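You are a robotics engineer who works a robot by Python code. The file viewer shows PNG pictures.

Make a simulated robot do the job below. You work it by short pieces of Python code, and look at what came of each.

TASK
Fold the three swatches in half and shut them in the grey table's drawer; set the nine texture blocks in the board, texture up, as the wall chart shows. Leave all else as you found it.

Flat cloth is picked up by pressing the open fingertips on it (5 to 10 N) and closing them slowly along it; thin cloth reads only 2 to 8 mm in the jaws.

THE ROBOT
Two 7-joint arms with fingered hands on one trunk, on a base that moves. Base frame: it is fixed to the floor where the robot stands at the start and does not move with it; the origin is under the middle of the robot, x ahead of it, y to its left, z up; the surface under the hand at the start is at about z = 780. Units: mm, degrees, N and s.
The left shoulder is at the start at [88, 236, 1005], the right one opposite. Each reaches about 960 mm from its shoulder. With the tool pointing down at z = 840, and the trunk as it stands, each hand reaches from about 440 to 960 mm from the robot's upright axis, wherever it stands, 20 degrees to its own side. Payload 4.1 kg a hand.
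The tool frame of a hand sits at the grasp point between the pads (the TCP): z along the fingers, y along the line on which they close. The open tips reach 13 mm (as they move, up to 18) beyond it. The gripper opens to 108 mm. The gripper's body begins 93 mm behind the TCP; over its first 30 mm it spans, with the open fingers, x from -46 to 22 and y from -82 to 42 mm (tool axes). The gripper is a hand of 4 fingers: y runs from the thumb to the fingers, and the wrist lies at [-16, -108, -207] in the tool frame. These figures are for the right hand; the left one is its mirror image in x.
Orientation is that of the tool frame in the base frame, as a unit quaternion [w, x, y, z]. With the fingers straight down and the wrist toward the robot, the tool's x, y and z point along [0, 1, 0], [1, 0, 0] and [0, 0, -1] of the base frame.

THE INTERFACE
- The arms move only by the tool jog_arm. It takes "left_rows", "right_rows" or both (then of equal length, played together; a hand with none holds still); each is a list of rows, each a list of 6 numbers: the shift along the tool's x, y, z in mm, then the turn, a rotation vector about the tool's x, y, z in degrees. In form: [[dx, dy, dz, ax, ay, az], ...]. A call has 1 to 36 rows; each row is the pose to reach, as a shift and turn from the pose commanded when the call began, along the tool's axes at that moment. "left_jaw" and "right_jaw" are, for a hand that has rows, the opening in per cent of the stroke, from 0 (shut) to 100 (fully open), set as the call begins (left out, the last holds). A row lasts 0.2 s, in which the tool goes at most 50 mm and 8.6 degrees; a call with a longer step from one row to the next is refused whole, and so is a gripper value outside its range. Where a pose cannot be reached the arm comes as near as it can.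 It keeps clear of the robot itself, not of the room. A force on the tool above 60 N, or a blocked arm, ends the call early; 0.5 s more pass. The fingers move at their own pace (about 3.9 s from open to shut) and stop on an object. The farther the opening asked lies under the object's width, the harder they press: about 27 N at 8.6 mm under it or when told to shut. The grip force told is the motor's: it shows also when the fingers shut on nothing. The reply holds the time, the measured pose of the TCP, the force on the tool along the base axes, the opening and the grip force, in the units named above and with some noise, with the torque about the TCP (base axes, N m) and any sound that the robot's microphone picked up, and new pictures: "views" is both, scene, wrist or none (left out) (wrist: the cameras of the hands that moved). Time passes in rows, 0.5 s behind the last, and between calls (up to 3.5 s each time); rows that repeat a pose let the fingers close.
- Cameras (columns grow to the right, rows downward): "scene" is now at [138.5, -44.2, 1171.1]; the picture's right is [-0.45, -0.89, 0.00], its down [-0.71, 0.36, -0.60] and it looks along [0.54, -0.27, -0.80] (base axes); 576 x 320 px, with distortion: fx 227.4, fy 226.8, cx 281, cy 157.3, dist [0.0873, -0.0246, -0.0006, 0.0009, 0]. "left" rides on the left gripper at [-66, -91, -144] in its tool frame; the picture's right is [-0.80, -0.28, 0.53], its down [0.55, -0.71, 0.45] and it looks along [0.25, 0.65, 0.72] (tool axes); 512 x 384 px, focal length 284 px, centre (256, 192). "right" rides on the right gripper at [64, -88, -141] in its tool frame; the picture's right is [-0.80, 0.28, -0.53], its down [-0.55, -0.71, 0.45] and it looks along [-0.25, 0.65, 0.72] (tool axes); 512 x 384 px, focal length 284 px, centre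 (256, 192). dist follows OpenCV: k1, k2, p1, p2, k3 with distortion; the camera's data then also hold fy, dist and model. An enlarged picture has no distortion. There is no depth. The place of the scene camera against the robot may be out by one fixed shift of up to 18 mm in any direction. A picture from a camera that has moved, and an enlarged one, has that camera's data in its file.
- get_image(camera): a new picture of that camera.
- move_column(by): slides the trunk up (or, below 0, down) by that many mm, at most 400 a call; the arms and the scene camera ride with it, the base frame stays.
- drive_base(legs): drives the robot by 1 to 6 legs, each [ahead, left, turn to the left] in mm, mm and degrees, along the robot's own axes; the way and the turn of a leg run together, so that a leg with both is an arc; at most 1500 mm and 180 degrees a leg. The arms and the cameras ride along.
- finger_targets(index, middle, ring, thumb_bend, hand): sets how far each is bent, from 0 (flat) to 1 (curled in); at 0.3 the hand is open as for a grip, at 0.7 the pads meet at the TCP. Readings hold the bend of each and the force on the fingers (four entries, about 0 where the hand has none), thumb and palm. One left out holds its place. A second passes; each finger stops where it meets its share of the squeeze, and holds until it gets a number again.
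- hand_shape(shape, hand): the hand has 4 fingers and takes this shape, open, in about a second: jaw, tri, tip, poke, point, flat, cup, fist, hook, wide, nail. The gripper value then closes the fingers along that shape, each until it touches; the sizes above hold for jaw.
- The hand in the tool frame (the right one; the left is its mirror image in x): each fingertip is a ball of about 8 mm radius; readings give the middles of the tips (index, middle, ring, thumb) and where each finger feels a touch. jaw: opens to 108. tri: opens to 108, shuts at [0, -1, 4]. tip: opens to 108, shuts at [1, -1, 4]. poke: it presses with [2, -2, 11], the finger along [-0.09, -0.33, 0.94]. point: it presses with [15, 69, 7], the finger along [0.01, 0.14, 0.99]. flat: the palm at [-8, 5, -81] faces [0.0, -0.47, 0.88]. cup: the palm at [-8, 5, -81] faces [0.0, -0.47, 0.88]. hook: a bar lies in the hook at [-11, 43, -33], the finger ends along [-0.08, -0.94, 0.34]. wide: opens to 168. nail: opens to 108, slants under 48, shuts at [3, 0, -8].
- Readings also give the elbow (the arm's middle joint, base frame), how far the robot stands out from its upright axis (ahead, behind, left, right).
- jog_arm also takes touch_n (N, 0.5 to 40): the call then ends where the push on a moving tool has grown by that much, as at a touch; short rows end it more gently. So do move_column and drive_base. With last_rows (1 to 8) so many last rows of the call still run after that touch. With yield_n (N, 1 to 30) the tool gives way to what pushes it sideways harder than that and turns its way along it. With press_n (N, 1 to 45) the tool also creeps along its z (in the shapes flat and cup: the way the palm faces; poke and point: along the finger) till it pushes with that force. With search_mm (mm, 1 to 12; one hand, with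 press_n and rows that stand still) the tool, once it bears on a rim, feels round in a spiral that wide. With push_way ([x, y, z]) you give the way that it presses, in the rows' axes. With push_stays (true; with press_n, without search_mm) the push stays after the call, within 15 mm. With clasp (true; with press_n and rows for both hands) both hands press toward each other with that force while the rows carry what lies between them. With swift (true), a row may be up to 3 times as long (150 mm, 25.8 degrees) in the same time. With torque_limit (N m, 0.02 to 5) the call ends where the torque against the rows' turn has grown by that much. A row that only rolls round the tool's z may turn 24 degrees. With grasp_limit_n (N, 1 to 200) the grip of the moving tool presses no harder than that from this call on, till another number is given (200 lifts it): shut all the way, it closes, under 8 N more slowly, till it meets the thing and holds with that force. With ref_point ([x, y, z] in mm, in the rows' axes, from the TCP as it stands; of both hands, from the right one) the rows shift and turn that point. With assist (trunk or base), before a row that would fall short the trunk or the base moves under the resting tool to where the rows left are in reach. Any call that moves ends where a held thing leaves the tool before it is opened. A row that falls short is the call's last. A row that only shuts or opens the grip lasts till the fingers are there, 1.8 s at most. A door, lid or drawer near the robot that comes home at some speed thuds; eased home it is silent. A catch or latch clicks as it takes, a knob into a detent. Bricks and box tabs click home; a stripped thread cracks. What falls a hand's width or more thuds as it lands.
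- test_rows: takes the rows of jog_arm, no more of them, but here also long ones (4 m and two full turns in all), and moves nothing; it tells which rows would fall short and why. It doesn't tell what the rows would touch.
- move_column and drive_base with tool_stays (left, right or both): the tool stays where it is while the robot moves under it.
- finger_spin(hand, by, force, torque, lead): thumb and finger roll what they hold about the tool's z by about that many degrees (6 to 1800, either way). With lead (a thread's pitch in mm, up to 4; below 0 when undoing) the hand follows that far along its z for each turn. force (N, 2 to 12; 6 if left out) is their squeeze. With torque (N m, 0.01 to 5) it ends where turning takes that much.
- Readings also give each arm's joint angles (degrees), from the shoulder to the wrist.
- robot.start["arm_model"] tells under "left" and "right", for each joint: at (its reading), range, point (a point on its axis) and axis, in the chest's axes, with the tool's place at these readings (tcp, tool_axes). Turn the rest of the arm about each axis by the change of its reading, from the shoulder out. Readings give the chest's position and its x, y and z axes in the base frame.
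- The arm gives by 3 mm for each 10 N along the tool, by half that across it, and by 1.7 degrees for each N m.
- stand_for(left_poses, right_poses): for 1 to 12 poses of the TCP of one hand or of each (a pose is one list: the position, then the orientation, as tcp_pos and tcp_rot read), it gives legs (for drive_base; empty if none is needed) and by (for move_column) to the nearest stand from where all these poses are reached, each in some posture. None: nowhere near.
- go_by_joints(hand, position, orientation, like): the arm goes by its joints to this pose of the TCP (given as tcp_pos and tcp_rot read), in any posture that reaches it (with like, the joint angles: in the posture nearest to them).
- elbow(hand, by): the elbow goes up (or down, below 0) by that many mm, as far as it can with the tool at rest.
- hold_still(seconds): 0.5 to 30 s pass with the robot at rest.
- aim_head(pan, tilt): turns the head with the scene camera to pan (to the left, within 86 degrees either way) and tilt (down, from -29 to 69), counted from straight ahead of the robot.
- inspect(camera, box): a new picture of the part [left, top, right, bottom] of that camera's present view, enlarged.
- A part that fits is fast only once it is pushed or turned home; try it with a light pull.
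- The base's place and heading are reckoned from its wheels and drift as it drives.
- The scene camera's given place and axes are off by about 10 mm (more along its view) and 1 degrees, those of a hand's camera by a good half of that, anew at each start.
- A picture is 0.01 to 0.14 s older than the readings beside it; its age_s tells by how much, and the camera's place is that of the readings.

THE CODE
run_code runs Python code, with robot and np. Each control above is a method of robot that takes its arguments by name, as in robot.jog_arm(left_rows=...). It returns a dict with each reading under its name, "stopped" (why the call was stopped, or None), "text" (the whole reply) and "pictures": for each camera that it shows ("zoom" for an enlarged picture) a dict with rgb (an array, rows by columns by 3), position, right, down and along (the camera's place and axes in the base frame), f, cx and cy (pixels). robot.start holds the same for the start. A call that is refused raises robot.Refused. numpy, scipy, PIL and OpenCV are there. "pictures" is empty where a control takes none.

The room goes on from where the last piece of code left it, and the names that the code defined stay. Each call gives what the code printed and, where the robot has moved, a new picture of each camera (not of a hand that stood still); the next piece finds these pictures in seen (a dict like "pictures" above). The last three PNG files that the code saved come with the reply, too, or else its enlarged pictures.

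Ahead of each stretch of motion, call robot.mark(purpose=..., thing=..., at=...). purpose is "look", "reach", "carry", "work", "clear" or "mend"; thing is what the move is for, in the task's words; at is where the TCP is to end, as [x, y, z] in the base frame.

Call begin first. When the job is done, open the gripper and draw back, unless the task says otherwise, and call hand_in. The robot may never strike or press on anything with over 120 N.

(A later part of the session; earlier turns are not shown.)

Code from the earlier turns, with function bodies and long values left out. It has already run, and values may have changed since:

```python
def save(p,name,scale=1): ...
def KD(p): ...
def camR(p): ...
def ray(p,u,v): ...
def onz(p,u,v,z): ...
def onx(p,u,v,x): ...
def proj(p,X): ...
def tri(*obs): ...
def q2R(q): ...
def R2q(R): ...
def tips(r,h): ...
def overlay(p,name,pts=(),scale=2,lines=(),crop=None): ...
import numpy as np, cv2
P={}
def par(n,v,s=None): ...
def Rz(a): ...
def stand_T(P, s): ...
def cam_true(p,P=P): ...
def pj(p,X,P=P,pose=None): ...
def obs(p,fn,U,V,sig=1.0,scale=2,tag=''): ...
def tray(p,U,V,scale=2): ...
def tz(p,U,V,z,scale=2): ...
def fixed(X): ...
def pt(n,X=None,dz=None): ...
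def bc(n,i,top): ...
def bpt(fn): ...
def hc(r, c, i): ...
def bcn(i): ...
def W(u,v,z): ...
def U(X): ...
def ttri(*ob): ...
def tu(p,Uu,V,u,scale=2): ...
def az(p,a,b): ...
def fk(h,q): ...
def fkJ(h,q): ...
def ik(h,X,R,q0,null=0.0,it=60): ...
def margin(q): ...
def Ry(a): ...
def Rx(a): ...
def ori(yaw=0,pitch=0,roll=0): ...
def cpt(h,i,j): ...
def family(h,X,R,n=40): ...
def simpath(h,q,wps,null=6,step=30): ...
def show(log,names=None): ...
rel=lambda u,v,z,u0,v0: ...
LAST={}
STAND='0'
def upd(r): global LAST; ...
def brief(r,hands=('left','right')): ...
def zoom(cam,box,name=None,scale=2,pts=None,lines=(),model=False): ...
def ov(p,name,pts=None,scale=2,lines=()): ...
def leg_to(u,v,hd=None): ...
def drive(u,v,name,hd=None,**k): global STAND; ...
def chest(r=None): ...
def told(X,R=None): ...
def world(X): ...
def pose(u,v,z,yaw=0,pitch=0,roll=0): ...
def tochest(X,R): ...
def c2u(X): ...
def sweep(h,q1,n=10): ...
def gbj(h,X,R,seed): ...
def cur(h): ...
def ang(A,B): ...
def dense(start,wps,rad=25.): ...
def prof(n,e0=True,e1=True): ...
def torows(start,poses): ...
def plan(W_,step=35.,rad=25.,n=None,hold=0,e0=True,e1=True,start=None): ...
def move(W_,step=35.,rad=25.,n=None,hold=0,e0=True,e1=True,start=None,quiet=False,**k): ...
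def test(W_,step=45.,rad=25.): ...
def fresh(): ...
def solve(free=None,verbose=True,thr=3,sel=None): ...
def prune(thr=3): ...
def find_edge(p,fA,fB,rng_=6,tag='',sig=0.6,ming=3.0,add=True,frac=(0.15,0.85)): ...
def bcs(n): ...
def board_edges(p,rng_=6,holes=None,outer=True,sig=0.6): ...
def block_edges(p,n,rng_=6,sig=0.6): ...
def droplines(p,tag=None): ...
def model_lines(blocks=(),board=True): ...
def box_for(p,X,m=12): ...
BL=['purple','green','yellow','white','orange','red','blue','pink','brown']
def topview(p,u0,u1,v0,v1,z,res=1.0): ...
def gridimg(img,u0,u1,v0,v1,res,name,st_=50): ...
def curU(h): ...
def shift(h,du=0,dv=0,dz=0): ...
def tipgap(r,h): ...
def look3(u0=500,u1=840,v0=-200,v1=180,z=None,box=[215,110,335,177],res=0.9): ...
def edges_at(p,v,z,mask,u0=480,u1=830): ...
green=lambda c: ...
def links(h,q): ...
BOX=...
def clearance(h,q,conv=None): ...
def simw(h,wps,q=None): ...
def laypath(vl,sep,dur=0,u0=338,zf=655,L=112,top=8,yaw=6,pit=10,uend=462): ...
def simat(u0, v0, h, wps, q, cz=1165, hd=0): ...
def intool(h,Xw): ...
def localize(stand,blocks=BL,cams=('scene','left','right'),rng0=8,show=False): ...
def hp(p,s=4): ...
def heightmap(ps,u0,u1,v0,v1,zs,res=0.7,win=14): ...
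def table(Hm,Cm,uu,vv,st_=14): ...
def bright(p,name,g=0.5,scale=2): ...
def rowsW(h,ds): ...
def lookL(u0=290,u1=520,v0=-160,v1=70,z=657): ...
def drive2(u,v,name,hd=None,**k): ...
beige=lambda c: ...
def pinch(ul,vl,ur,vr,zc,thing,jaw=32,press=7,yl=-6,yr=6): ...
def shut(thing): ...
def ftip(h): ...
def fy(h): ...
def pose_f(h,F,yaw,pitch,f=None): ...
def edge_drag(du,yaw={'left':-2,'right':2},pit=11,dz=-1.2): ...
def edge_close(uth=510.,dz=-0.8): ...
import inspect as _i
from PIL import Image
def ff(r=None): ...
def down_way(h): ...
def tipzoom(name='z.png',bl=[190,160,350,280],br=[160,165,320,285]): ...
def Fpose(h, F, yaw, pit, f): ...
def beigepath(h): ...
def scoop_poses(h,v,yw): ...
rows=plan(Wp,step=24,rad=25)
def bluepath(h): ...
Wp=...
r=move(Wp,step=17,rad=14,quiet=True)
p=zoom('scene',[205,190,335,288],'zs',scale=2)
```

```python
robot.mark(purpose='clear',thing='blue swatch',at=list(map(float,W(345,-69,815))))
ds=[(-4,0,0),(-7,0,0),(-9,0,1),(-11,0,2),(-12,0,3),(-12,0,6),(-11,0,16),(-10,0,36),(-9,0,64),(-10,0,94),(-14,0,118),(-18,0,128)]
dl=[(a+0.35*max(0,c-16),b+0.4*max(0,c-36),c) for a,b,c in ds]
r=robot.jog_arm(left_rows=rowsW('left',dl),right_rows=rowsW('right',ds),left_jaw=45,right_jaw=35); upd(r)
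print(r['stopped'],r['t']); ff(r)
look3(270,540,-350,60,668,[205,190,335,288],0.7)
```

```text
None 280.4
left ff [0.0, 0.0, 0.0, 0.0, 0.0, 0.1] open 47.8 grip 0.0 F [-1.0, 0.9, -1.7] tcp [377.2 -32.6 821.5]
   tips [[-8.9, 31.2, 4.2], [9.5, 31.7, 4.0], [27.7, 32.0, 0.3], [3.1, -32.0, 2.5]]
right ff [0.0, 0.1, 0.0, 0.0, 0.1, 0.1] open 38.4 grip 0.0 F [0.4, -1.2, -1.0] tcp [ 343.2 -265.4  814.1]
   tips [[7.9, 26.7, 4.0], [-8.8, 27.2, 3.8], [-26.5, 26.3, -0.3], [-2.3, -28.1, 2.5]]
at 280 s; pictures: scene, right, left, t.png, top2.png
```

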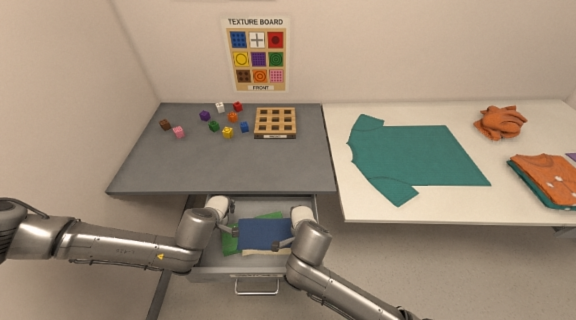

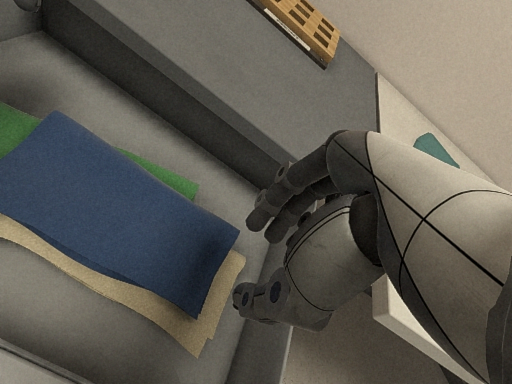

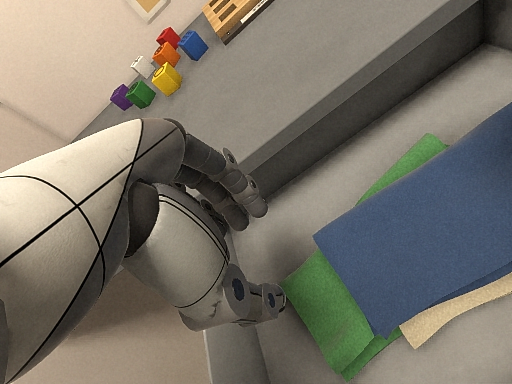

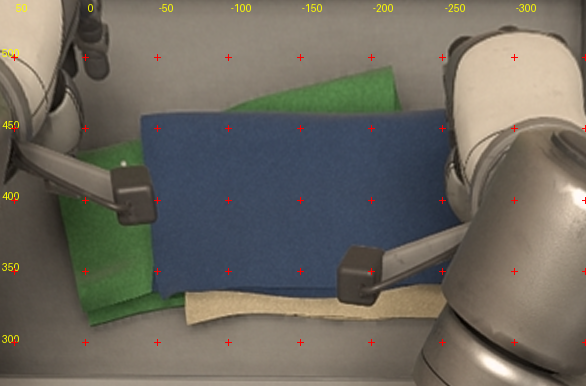

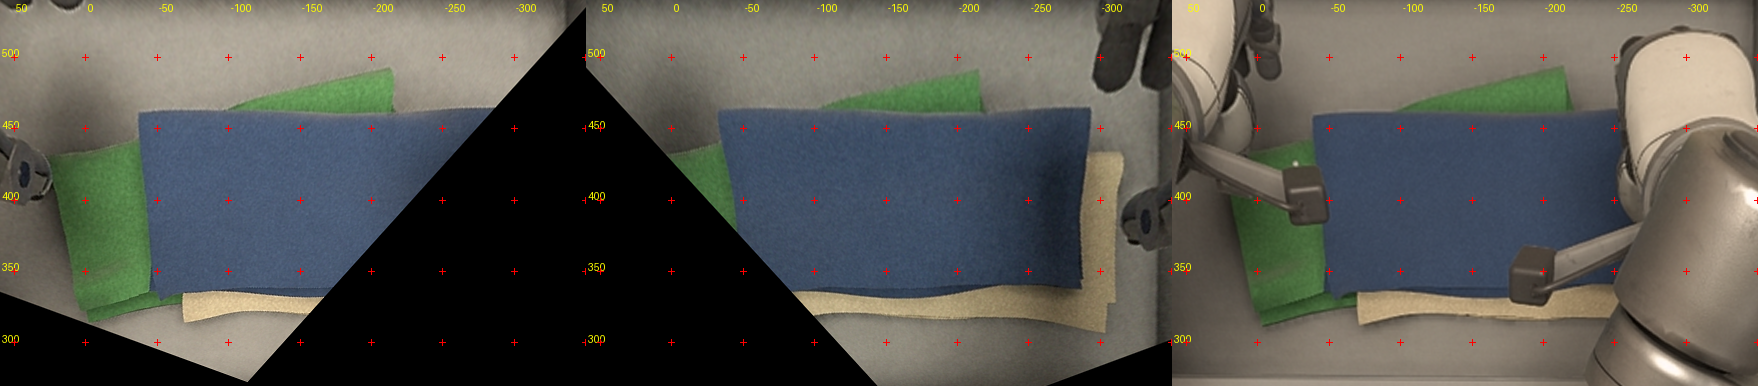

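```python
def tt(h,wps):
    t=robot.test_rows(**plan({h:wps},step=45,rad=20))
    print(t['text'].split('\n')[0][:300])
for v,yw,pit,u in [(-270,0,0,200),(-270,0,-10,195),(-270,30,0,200),(-270,45,0,200),(-250,60,10,205),(-300,0,10,205)]:
    wps=[pose(u+10,v,805,yw,pit),pose(u,v,735,yw,pit)]
    print(v,yw,pit,u); simw('right',wps); tt('right',wps)
```

```text
-270 0 0 200
   right [ -4  20 -64 119 -28 -83  65] m25 e0 elb [ -85. -559.  958.] [(193, 'flange', 'dfront'), (202, 'cam', 'dfront'), (219, 'flange', 'dR')]
   right [ -6  21 -65 107 -32 -72  72] m29 e0 elb [ -99. -561.  959.] [(138, 'flange', 'dfront'), (153, 'cam', 'dfront'), (167, 'flange', 'dR')]
every row is in reach
-270 0 -10 195
   right [ -1  18 -61 121 -16 -91  61] m23 e0 elb [ -64. -548.  954.] [(194, 'flange', 'dfront'), (204, 'cam', 'dfront'), (219, 'flange', 'dR')]
   right [ -4  19 -62 110 -19 -79  65] m27 e0 elb [ -81. -552.  956.] [(133, 'flange', 'dfront'), (149, 'cam', 'dfront'), (162, 'flange', 'dR')]
every row is in reach
-270 30 0 200
   right [  4  33 -69 124 -12 -68  48] m20 e0 elb [ -32. -636.  991.] [(186, 'flange', 'dfront'), (205, 'flange', 'dR'), (213, 'cam', 'dfront')]
   right [  0  31 -69 112 -17 -56  51] m24 e0 elb [ -54. -626.  984.] [(128, 'flange', 'dfront'), (148, 'flange', 'dR'), (168, 'cam', 'dfront')]
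every row is in reach
-270 45 0 200
   right [  9  38 -72 125  -2 -60  39] m19 e0 elb [   6. -666. 1015.] [(181, 'flange', 'dfront'), (198, 'flange', 'dR'), (213, 'cam', 'dfront')]
   right [  6  36 -72 113  -7 -50  39] m22 e0 elb [ -20. -651. 1001.] [(120, 'flange', 'dfront'), (139, 'flange', 'dR'), (164, 'wrist', 'dfront')]
every row is in reach
-250 60 10 205
   right [ 15  44 -77 122  -1 -39  34] m22 e0 elb [  35. -692. 1043.] [(163, 'flange', 'dfront'), (180, 'flange', 'dR'), (197, 'cam', 'dfront')]
   right [ 10  40 -76 109  -6 -30  33] m26 e0 elb [   5. -671. 1019.] [(102, 'flange', 'dfront'), (120, 'flange', 'dR'), (139, 'wrist', 'dfront')]
every row is in reach
-300 0 10 205
   right [ -8  26 -64 118 -40 -72  71] m26 e0 elb [-114. -593.  971.] [(190, 'flange', 'dfront'), (198, 'cam', 'dfront'), (211, 'flange', 'dR')]
   right [-10  25 -64 105 -45 -63  80] m30 e0 elb [-123. -589.  971.] [(141, 'flange', 'dfront'), (155, 'cam', 'dfront'), (163, 'flange', 'dR')]
every row is in reach
at 280 s; pictures: scene
```

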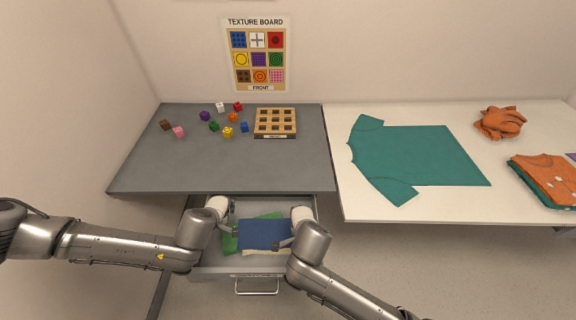

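```python
def blkU(n):
    x,y,a=P[n]; uv=U(np.array([x,y,0.])); return uv[0],uv[1],((a+7.1+45)%90)-45
for n in BL: print(n,np.round(blkU(n),1))
target={'blue':(0,0),'white':(0,1),'red':(0,2),'yellow':(1,0),'purple':(1,1),'green':(1,2),'brown':(2,0),'orange':(2,1),'pink':(2,2)}
for n,(r_,c_) in target.items(): print(n,np.round(U(hc(r_,c_,None)(P)),1))
BOX0=dict(BOX)
BOX.update({'dfront':([529,-367,645],[544,97,755]),'dL':([544,78,645],[870,84,742]),'dR':([544,-357,645],[870,-351,742]),'handle':([483,-212,672],[530,-60,684])})
q=np.array(LAST['left_joint angles']); print(q)
qg=np.array([40,25,-47,100,10,-78,58.])
for cz in [1325,1205]:
  for qq,nm in [(q,'now'),(qg,'low')]:
    print('cz',cz,nm)
    wps=[pose(*blkU('brown')[:2],812,blkU('brown')[2],0),pose(*blkU('pink')[:2],812,blkU('pink')[2],0),pose(1007,-250,820,0,0),pose(*blkU('white')[:2],812,blkU('white')[2],0)]
    simat(230,-130,'left',wps,qq,cz=cz)
```

```text
purple [974.2 179.  -24.2]
green [891.3 116.8 -40. ]
yellow [843.2  40.7 -15.8]
white [1047.   113.3   23.8]
orange [963.7  35.2 -39.9]
red [1053.8   20.2   37.2]
blue [885.7 -33.8  18.5]
pink [845.6 274.1  35.4]
brown [899.9 355.8  42.3]
blue [1007.  -123.2  802.5]
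white [1006.9 -186.8  802.5]
red [1006.8 -250.3  802.5]
yellow [ 943.4 -123.1  802.5]
purple [ 943.3 -186.6  802.5]
green [ 943.2 -250.2  802.5]
brown [ 879.9 -123.   802.5]
orange [ 879.8 -186.5  802.5]
pink [ 879.7 -250.1  802.5]
[ 46.6  53.  -99.9 115.3  -3.5 -65.4 108.7]
cz 1325 now
   left [ 46  60 -85  81  28 -53 109] m30 e0 elb [ 537.  396. 1200.] [(7, 'elbow', 'wall'), (17, 'upper', 'wall'), (24, 'fore', 'wall')]
   left [ 42  61 -84  97  18 -61 114] m47 e0 elb [ 518.  406. 1192.] [(-3, 'elbow', 'wall'), (7, 'upper', 'wall'), (14, 'fore', 'wall')]
   left [  77  -12 -142   27   89  -31   87] m5 e18 elb [ 635.  -61. 1190.] [(156, 'flange', 'back'), (158, 'fore', 'table'), (158, 'wrist', 'table')]
   left [  72   26 -123   52   54  -35  108] m6 e2 elb [ 682.  178. 1224.] [(109, 'flange', 'back'), (110, 'cam', 'back'), (134, 'wrist', 'back')]
cz 1325 low
   left [ 22  40 -31  76  11 -66  73] m37 e0 elb [ 473.  332. 1058.] [(71, 'elbow', 'wall'), (81, 'upper', 'wall'), (88, 'fore', 'wall')]
   left [ 15  39 -33  93   5 -72  75] m43 e0 elb [ 427.  333. 1036.] [(70, 'elbow', 'wall'), (80, 'upper', 'wall'), (87, 'fore', 'wall')]
   left [  76  -13 -140   25   89  -32   84] m7 e17 elb [ 631.  -63. 1184.] [(155, 'flange', 'back'), (159, 'cam', 'table'), (159, 'flange', 'table')]
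   left [  72   26 -123   52   54  -35  108] m6 e2 elb [ 682.  178. 1224.] [(109, 'flange', 'back'), (110, 'cam', 'back'), (134, 'wrist', 'back')]
cz 1205 now
   left [ 54  71 -84  97  36 -61 105] m28 e0 elb [ 526.  428. 1159.] [(-25, 'elbow', 'wall'), (-15, 'upper', 'wall'), (-8, 'fore', 'wall')]
   left [ 51  72 -84 112  28 -69 111] m32 e0 elb [ 515.  434. 1153.] [(-31, 'elbow', 'wall'), (-21, 'upper', 'wall'), (-14, 'fore', 'wall')]
   left [ 75   3 -86  50  43 -59  79] m26 e0 elb [ 676.   14. 1098.] [(148, 'flange', 'back'), (159, 'fore', 'table'), (159, 'wrist', 'table')]
   left [ 64  38 -79  70  39 -62  86] m30 e0 elb [ 656.  255. 1098.] [(109, 'flange', 'back'), (110, 'cam', 'back'), (134, 'wrist', 'back')]
cz 1205 low
   left [ 24  46 -26  92  18 -81  70] m32 e0 elb [478. 366. 974.] [(37, 'elbow', 'wall'), (47, 'upper', 'wall'), (54, 'fore', 'wall')]
   left [ 18  46 -29 108  14 -88  72] m27 e0 elb [445. 365. 953.] [(38, 'elbow', 'wall'), (48, 'upper', 'wall'), (55, 'fore', 'wall')]
   left [ 65  -4 -58  44  21 -65  64] m19 e0 elb [ 644.  -10. 1044.] [(148, 'flange', 'back'), (160, 'cam', 'table'), (160, 'flange', 'table')]
   left [ 51  27 -47  65  21 -71  67] m22 e0 elb [ 628.  217. 1012.] [(109, 'flange', 'back'), (110, 'cam', 'back'), (134, 'wrist', 'back')]
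at 280 s; pictures: none, as the robot has not moved
```

```python
BOX.update(BOX0)
print(U(np.array(LAST['left_elbow'])))
A={'right':[pose(260,-263,806,0,6),pose(184,-262,798,0,10),pose(183,-262,733,0,10)]}
B=[pose(260,-262,722,0,18),pose(380,-262,703,0,36),pose(487,-262,684,0,50)]
ra=plan(A,step=26,rad=16)['right_rows']
print(len(ra))
stt=cur('right')
# second part, as poses from the end of the first
import copy
rb=plan({'right':B},step=22,rad=25,start={'right':A['right'][-1]})['right_rows']
print(len(rb),np.round(rb[0],1),np.round(rb[-1],1))
simw('right',A['right']+B)
tt('right',A['right']+B)
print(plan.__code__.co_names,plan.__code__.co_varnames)
```

```text
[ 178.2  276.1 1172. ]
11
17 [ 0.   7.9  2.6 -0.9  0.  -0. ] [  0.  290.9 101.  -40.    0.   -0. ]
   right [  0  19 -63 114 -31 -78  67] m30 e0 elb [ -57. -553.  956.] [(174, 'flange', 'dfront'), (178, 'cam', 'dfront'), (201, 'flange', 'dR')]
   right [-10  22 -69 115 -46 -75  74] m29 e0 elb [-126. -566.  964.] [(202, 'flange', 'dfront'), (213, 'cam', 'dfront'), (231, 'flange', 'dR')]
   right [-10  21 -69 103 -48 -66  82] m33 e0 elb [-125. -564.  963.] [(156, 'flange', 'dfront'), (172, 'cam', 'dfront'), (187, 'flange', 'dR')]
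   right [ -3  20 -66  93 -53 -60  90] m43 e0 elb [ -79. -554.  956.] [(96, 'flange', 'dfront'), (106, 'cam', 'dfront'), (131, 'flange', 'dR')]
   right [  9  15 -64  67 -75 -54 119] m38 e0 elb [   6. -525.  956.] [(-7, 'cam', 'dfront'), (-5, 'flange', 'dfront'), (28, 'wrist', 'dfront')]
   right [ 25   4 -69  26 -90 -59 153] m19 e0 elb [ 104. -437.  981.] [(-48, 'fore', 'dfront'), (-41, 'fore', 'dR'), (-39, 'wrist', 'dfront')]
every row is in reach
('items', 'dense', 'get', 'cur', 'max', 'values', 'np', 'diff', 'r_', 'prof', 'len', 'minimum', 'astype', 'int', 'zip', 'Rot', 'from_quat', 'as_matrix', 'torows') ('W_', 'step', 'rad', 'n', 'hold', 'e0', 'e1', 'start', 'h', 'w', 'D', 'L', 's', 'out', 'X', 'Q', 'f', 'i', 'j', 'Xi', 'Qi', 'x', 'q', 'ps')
at 280 s; pictures: scene
```

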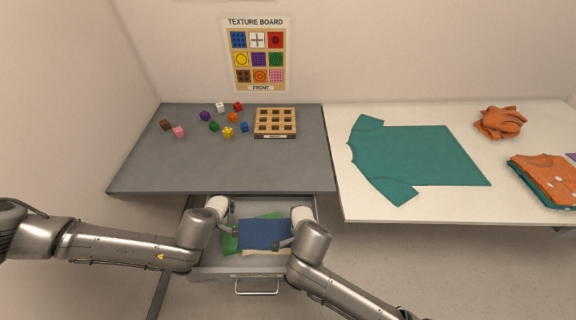

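```python
robot.mark(purpose='reach',thing='drawer',at=list(map(float,W(183,-262,733))))
r=move({'right':[pose(184,-262,813,0,10)],'left':[pose(440,-20,965,0,0)]},step=30,quiet=True); print(r['stopped'],r['t'])
r=robot.elbow(hand='left',by=-190); upd(r); print(r['stopped'],r['t'],U(np.array(r['left_elbow'])),r['left_joint angles'])
r=robot.move_column(by=-80); upd(r); print(r['stopped'],r['t'],curU('right'),curU('left'),r['right_ft_force'])
simw('right',B+[pose(508,-262,684,0,50)])
robot.mark(purpose='work',thing='drawer',at=list(map(float,W(501,-262,684))))
if r['stopped'] is None:
    r=move({'right':B},step=20,rad=25,quiet=True); print(r['stopped'],r['t'],curU('right'),r['right_ft_force'],ftip('right'),r['right_finger forces'])
    print([l for l in r['text'].split('\n') if 'sound' in l or 'hear' in l])
```

```text
None 282.4
None 283.9 [ 132.1  258.3 1098. ] [30.2, 45.6, -49.1, 123.6, 19.7, -84.9, 65.5]
None 285.4 [ 183.9 -261.2  733.2] [440.1 -19.5 885.2] [-0.9, -2.2, 0.0]
   right [ -3  21 -66 108 -47 -70  78] m30 e0 elb [ -76. -565.  879.] [(96, 'flange', 'dfront'), (106, 'cam', 'dfront'), (131, 'flange', 'dR')]
   right [  7  19 -62  85 -66 -57 102] m40 e0 elb [  -6. -550.  880.] [(-7, 'cam', 'dfront'), (-5, 'flange', 'dfront'), (28, 'wrist', 'dfront')]
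   right [ 20  14 -64  56 -83 -57 131] m37 e0 elb [  82. -507.  896.] [(-48, 'fore', 'dfront'), (-40, 'wrist', 'dfront'), (-33, 'fore', 'dR')]
   right [ 23  13 -63  52 -83 -55 133] m36 e0 elb [  97. -499.  902.] [(-48, 'fore', 'dfront'), (-45, 'fore', 'dR'), (-19, 'wrist', 'dR')]
None 289.6 [ 484.8 -261.8  686.6] [-8.3, 1.2, 0.7] [ 505.3 -262.8  704.4] [0.0, 7.0, 0.0, 0.0, 0.0, 0.0]
[]
at 290 s; pictures: scene, right, left
```

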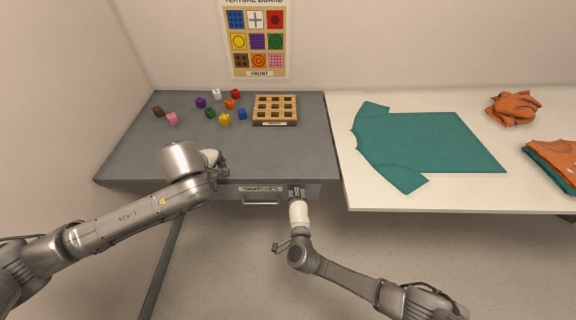

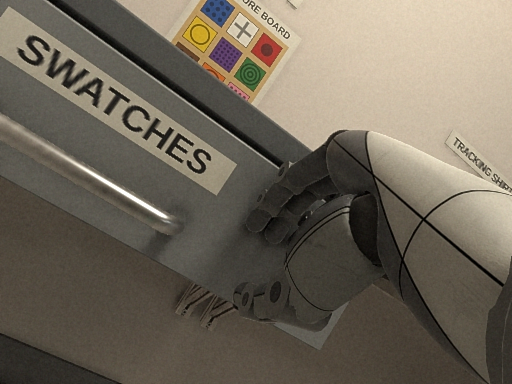

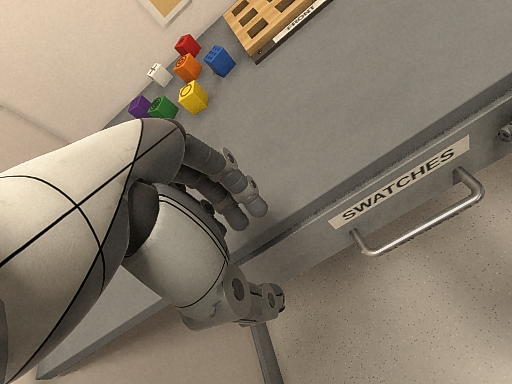

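```python
r=robot.jog_arm(right_rows=rowsW('right',[(4*i,0,0) for i in range(1,8)]),touch_n=9); upd(r)
print(r['stopped'],r['t'],curU('right'),r['right_ft_force'],ftip('right'),r['right_finger forces'],r['right_fingertips'],r.get('right_touch'))
print(r['text'][:300])
pl=robot.get_image(camera='left'); upd(pl)
pts=[P['postL'],P['postR'],P['labBL'],P['labBR']]
p=zoom('left',[320,110,512,270],'zl',scale=2,pts=pts)
```

```text
stopped in row 7 (right hand): the force on the tool changed by as much as was asked; the commanded pose now lies on the row's line, as far along as the tool got 291.4 [ 500.6 -261.6  685.8] [-6.7, 0.6, -2.8] [ 520.6 -262.3  703.6] [0.1, 6.4, 0.0, 0.1, 0.0, 0.1] [[9.3, 26.6, 4.7], [-10.5, 26.1, 4.0], [-26.7, 28.0, 0.3], [-2.3, -28.1, 2.5]] [None, [-10.0, 45.9, -0.7], None, None]
t: 291.4
left_tcp_pos: [433.5, -77.1, 884.8]
left_tcp_rot: [-0.002, 0.75, 0.661, 0.0]
left_ft_force: [1.0, 0.5, 0.5]
left_torque: [0.05, 0.17, -0.09]
left_opening: 47.8
left_finger_force: 0.0
left_shape: jaw
left_bend: [0.52, 0.52, 0.52, 0.54]
left_finger forces: [0.0, 0.0, 0.0, 0.1, 0.1, 0.0]
left_
at 291 s; pictures: scene, right, zl.png
```

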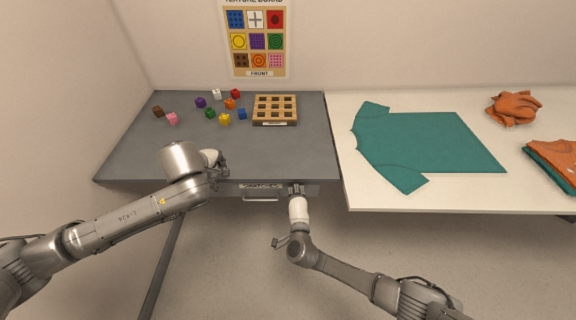

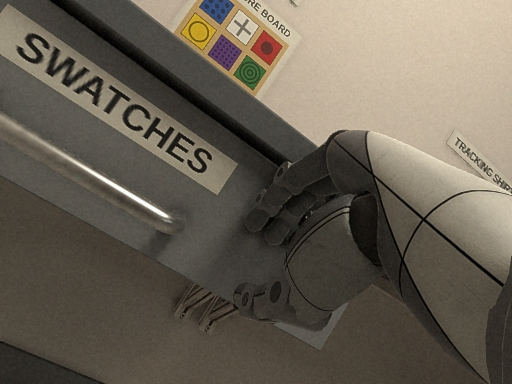

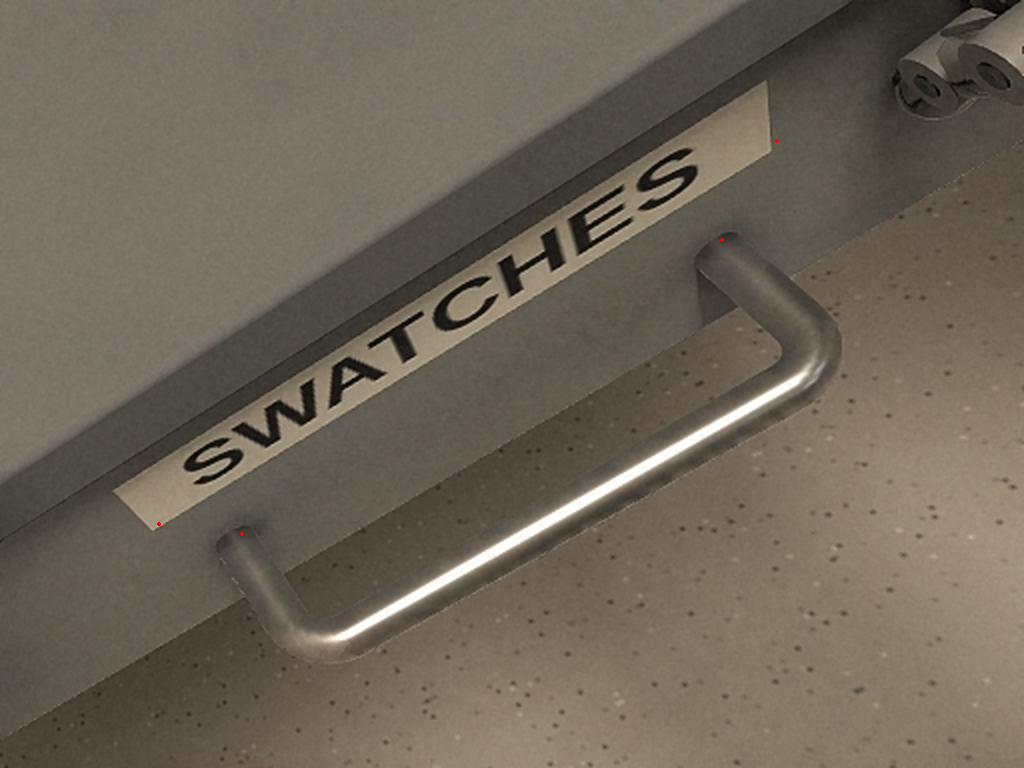

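```python
BOX.update({'dfront':([529,-367,645],[544,97,755]),'dL':([544,78,645],[870,84,742]),'dR':([544,-357,645],[870,-351,742]),'handle':([483,-212,672],[530,-60,684])})
robot.mark(purpose='clear',thing='drawer',at=list(map(float,W(440,-480,910))))
Wp={'right':[pose(445,-270,705,2,46),pose(420,-320,840,15,18),pose(440,-480,910,40,0)]}
simw('right',Wp['right']); t=test(Wp)
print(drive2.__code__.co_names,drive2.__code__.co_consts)
if 'every row is in reach' in t['text']:
    r=move(Wp,step=36,rad=30,quiet=True); print(r['stopped'],r['t'],curU('right'),U(np.array(r['right_elbow'])),r['stands out'])
```

```text
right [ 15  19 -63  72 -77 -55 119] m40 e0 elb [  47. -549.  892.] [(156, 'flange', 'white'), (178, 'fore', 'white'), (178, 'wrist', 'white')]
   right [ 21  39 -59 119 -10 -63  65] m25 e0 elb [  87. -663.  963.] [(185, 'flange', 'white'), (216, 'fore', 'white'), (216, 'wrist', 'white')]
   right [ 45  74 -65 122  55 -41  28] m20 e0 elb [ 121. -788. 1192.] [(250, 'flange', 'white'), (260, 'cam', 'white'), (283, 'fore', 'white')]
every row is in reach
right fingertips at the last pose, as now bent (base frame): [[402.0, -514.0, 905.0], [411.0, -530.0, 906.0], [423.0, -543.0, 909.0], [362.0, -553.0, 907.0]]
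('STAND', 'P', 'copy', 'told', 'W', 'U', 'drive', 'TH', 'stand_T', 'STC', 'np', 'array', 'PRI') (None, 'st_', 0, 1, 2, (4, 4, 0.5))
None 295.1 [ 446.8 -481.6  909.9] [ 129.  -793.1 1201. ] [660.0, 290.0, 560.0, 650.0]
at 295 s; pictures: scene, right
```

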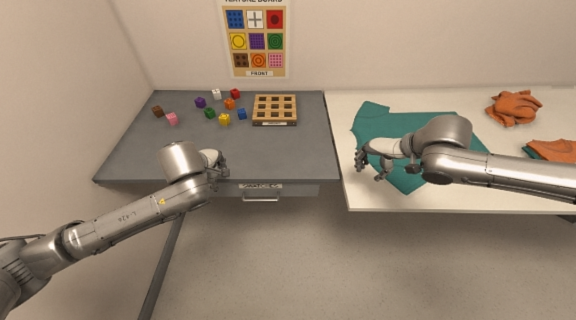

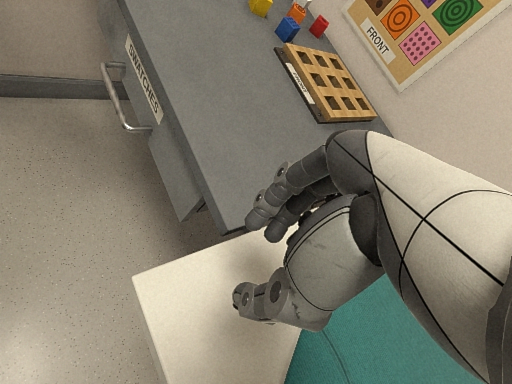

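```python
robot.mark(purpose='reach',thing='texture blocks',at=list(map(float,W(793,-20,885))))
r=drive2(215,-215,'e')
print(LAST['stopped'],LAST['t'],LAST['robot x, y, heading'],curU('left'),curU('right'),STAND)
```

```text
leg [353.2  -1.3  -0.3]
base uv [ 213.8 -224.3] -7.0 stands out [660.0, 290.0, 560.0, 650.0]
None 297.9 [184.4, -249.0, -7.0] [792.1 -25.5 885.9] [ 795.5 -486.5  910.6] e
at 298 s; pictures: scene, right, left
```

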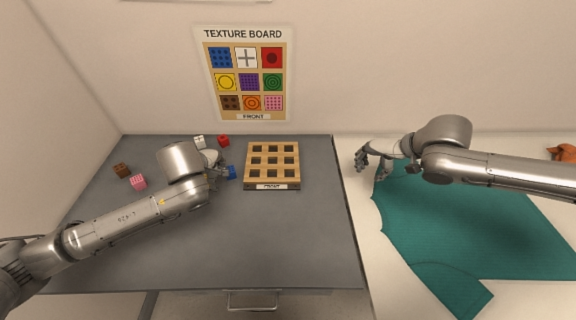

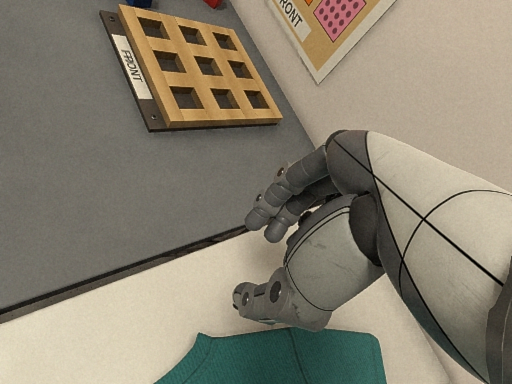

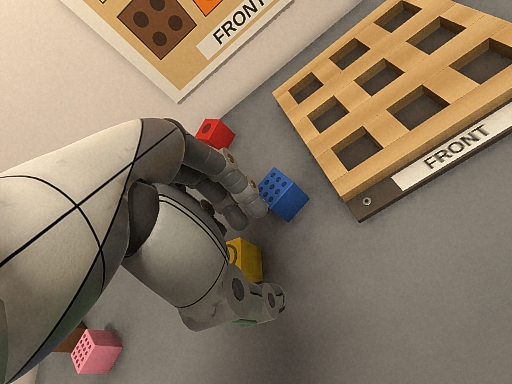

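```python
localize('e',show=True)
print(P['st_e'],P['board'],P['bdim'],P['blk'],P['zt'])
for n in BL: print(n,np.round(blkU(n),1))
r=robot.inspect(camera='scene',box=[190,22,305,126]); Image.fromarray(r['pictures']['zoom']['rgb']).resize((884,800),Image.LANCZOS).save('chart.png')
```

```text
rms pts 0.00 (0) lines 1.71 (328)
stand e [-2.1  3.6 -0.1] [0.1 0.3 0. ]
[-2.2  3.7 -0.1] [ 913.  -301.8   -7.2] [ 63.5  37.6 202.4  21.2   7.1  22.7] [35.1 38.4] [781.3]
purple [974.2 179.  -24.2]
green [891.3 116.8 -40. ]
yellow [843.2  40.7 -15.8]
white [1047.   113.3   23.8]
orange [963.7  35.2 -39.9]
red [1053.8   20.2   37.2]
blue [885.7 -33.8  18.5]
pink [845.6 274.1  35.4]
brown [899.9 355.8  42.3]
at 298 s; pictures: loc1.png, loc2.png, chart.png
```

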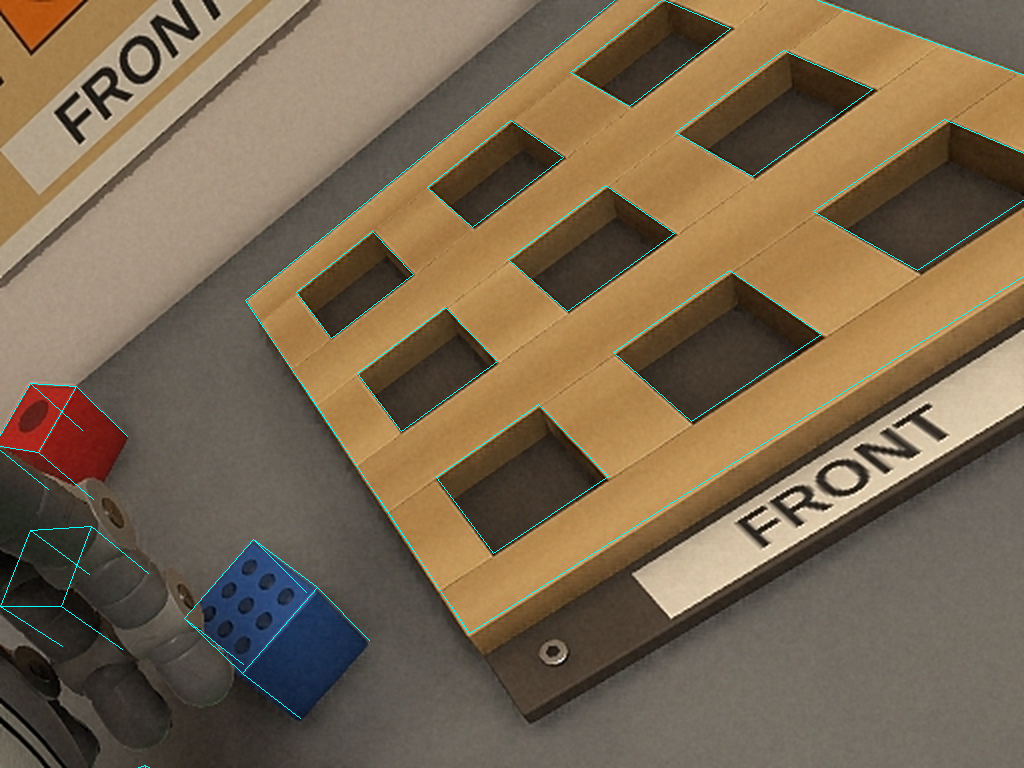

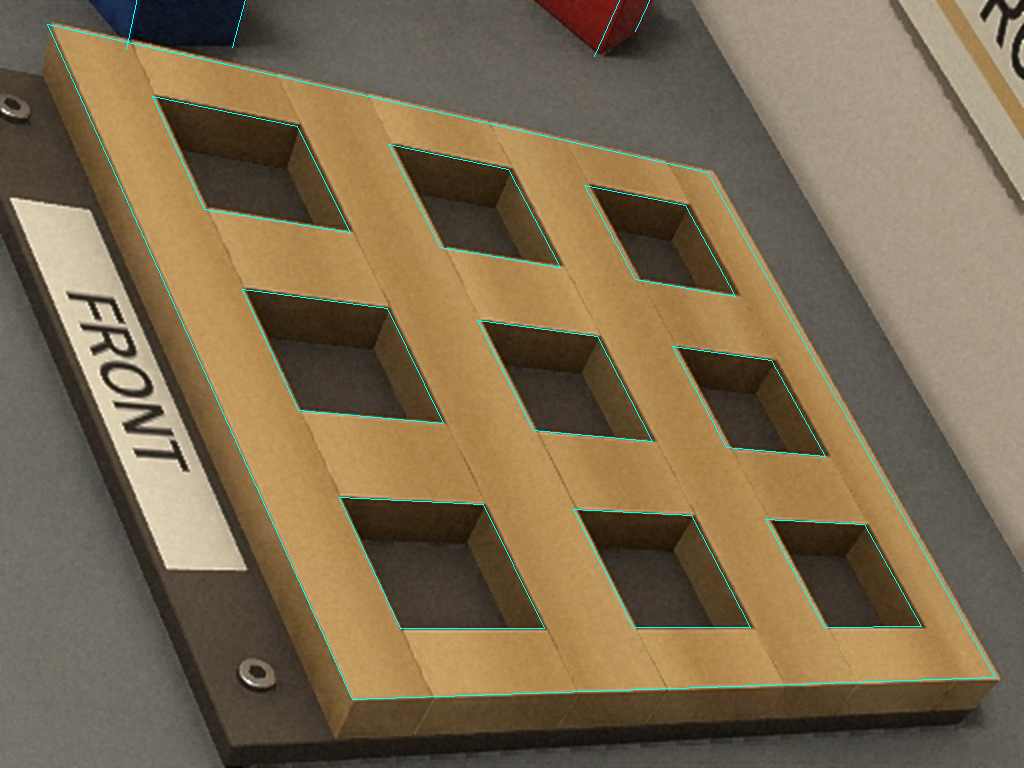

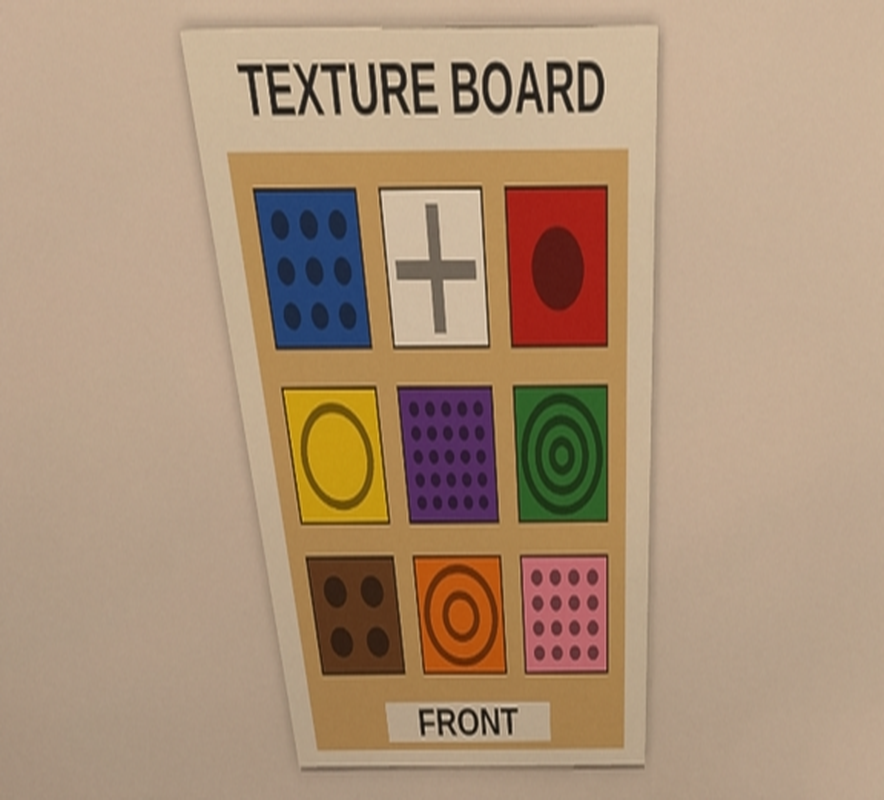

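```python
p=zoom('scene',[100,150,160,200],'zs',scale=2,model=True)
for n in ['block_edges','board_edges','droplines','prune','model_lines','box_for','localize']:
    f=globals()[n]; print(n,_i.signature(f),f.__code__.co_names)
b=blkU('brown'); pk=blkU('pink')
H=lambda r_,c_:U(hc(r_,c_,None)(P))
simw('left',[pose(850,200,885,25,1),pose(b[0],b[1],860,b[2],1.5),pose(b[0],b[1],816,b[2],1.5),pose(880,-123,850,0,1.5),pose(*blkU('orange')[:2],816,blkU('orange')[2],1.5),pose(880,-186,823,0,1.5),pose(pk[0],pk[1],816,pk[2],1.5),pose(880,-250,823,0,1.5),pose(*blkU('red')[:2],816,blkU('red')[2],1.5),pose(1007,-250,823,0,1.5)])
print(LAST['left_joint angles'],U(np.array(LAST['left_elbow'])))
```

```text
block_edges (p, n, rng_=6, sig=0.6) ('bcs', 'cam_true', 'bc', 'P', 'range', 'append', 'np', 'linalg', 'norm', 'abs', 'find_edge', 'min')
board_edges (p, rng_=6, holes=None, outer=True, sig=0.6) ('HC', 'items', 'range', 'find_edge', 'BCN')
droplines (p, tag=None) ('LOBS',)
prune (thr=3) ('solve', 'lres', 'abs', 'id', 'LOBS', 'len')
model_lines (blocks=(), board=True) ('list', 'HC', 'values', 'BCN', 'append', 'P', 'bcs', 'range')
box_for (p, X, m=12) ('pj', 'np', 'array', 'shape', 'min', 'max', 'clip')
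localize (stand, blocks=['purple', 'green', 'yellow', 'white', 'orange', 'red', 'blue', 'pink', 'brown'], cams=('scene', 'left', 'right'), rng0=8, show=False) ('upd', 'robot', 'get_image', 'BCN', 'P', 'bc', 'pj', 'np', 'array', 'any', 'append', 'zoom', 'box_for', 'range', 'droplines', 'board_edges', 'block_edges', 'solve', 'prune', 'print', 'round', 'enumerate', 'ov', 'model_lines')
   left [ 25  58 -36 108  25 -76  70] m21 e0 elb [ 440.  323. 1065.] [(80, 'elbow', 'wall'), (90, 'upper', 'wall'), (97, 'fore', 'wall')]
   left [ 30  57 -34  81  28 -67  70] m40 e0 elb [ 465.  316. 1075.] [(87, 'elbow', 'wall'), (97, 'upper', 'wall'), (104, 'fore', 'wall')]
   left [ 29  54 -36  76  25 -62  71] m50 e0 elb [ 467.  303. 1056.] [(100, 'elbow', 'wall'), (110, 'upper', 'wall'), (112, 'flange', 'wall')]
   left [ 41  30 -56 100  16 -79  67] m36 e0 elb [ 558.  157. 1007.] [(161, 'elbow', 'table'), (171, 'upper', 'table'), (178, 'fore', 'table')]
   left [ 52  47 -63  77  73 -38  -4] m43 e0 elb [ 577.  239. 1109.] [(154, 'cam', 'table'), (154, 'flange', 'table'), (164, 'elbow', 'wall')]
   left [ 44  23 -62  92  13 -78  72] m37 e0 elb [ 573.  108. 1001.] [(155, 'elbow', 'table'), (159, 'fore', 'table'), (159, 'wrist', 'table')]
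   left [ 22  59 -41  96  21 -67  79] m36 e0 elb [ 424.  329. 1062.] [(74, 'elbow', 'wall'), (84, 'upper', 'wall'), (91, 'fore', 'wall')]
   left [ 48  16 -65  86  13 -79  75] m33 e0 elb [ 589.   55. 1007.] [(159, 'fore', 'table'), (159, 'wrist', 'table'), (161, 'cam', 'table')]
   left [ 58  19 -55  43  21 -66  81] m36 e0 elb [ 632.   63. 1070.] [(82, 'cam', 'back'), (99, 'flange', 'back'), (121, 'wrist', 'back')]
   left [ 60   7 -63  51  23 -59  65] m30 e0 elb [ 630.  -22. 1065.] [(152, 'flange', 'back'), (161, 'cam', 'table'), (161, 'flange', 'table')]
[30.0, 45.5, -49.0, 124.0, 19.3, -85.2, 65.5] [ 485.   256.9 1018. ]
at 298 s; pictures: zs.png
```

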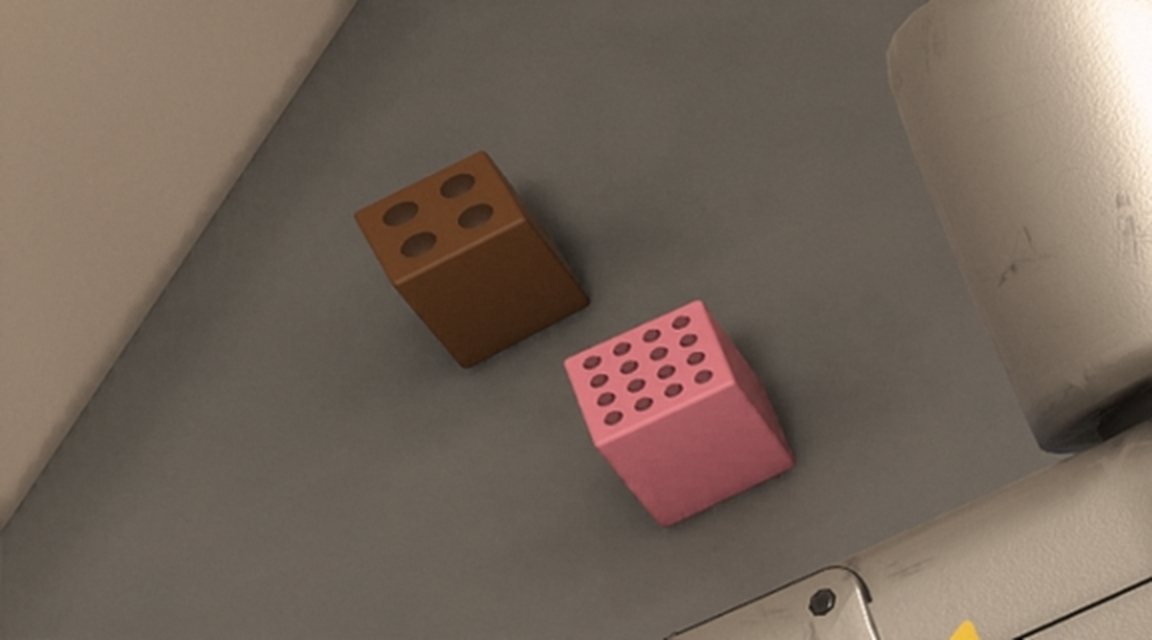

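```python
PIT=1.5; ZG=815.0
robot.mark(purpose='reach',thing='brown texture block',at=list(map(float,W(b[0],b[1],ZG))))
Wp={'left':[pose(872,290,880,b[2]-6,PIT),pose(b[0],b[1],870,b[2],PIT),pose(b[0],b[1],852,b[2],PIT)]}
r=move(Wp,step=40,rad=14,left_jaw=50,grasp_limit_n=16,quiet=True); print(r['stopped'],r['t'],curU('left'),U(np.array(r['left_elbow'])))
p=zoom('left',[170,190,370,340],'zl',scale=2,lines=model_lines(['brown','pink'],False))
```

```text
None 300.8 [900.3 356.9 850.4] [ 464.4  308.8 1067. ]
at 301 s; pictures: scene, left, zl.png
```

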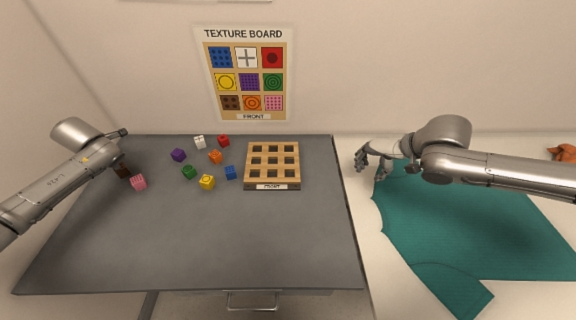

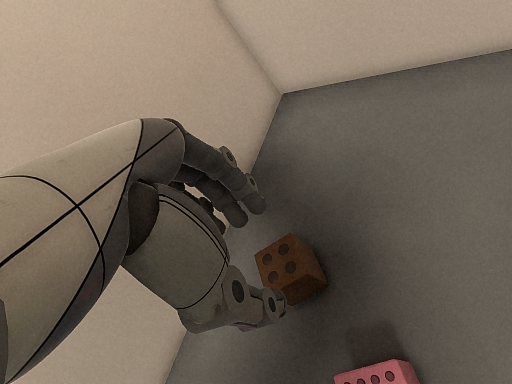

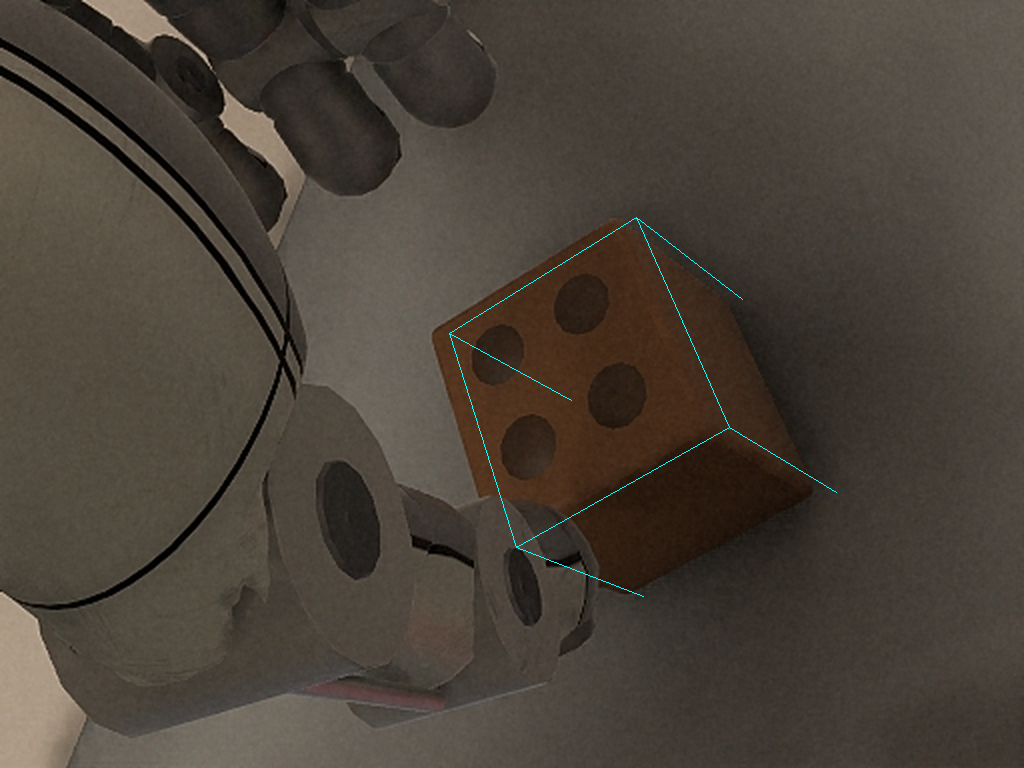

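```python
from scipy import ndimage as ndi
from scipy.optimize import least_squares
from scipy.spatial.transform import Rotation as Rot_
import cv2
ct=cam_true(p,P) if len(_i.signature(cam_true).parameters)>1 else cam_true(p)
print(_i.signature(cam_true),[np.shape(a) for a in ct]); print(ct)
print(np.shape(pj(p,np.array([[900,240,800.],[901,240,800]]))),p['rgb'].shape)
HB=np.array([17.55,17.55,19.2])
SG=np.array([[a,b_,c] for a in(-1,1) for b_ in(-1,1) for c in(-1,1)],float)
EDG=[(i,j) for i in range(8) for j in range(i+1,8) if np.abs(SG[i]-SG[j]).sum()==2]
def campos(p): return np.array(cam_true(p,P)[0] if len(_i.signature(cam_true).parameters)>1 else cam_true(p)[0],float)
def vis_edges(p,t,R):
    C=R.T@(campos(p)-t); out=[]
    for i,j in EDG:
        m=(SG[i]+SG[j])/2; ax=[k for k in range(3) if m[k]!=0]
        f=[C[k]*m[k]>HB[k] for k in ax]
        if any(f): out.append((i,j,not all(f)))
    return out
def chroma(rgb):
    a=cv2.GaussianBlur(rgb.astype(np.float32),(0,0),1.0)+4
    return a/a.sum(2,keepdims=True), np.log(a)
def samp(img,xy):
    return np.stack([ndi.map_coordinates(img[...,k],[xy[...,1]-0.5,xy[...,0]-0.5],order=1,mode='nearest') for k in range(img.shape[2])],-1)
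print(np.round(pj(p,np.array([hc(2,0,None)(P)])),1))
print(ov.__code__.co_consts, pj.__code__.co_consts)
```

```text
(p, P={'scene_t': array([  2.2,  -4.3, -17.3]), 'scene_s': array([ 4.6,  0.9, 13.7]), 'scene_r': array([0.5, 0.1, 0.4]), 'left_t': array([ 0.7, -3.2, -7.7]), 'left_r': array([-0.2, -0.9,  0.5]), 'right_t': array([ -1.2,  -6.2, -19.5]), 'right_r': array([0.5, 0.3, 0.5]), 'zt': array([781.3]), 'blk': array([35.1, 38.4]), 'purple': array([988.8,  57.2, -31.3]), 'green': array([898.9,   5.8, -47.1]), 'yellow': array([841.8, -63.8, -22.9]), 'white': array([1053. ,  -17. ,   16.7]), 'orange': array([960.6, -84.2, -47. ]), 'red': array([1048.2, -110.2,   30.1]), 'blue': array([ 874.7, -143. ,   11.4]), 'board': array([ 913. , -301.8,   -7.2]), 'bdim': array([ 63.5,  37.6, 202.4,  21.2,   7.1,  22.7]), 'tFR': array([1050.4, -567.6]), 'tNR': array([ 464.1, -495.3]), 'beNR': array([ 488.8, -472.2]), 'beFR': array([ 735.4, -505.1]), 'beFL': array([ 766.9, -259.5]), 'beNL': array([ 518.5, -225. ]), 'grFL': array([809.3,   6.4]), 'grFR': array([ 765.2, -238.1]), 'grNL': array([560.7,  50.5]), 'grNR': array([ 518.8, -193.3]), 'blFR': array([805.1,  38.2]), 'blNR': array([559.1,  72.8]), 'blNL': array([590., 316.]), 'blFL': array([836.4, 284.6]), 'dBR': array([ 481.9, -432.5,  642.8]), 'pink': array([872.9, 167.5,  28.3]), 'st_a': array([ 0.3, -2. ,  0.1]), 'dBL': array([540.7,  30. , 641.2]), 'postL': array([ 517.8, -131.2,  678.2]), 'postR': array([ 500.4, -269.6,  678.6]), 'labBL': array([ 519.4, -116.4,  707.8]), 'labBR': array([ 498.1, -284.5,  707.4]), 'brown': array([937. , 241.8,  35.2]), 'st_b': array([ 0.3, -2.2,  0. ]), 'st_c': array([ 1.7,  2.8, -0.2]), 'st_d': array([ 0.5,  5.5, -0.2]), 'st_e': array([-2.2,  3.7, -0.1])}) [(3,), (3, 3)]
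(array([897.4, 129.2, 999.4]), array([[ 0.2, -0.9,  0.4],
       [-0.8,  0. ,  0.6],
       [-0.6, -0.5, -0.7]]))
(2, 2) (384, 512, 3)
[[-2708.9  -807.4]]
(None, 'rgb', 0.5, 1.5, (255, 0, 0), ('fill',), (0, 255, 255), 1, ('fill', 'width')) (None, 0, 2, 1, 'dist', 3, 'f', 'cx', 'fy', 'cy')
at 301 s; pictures: none, as the robot has not moved
```

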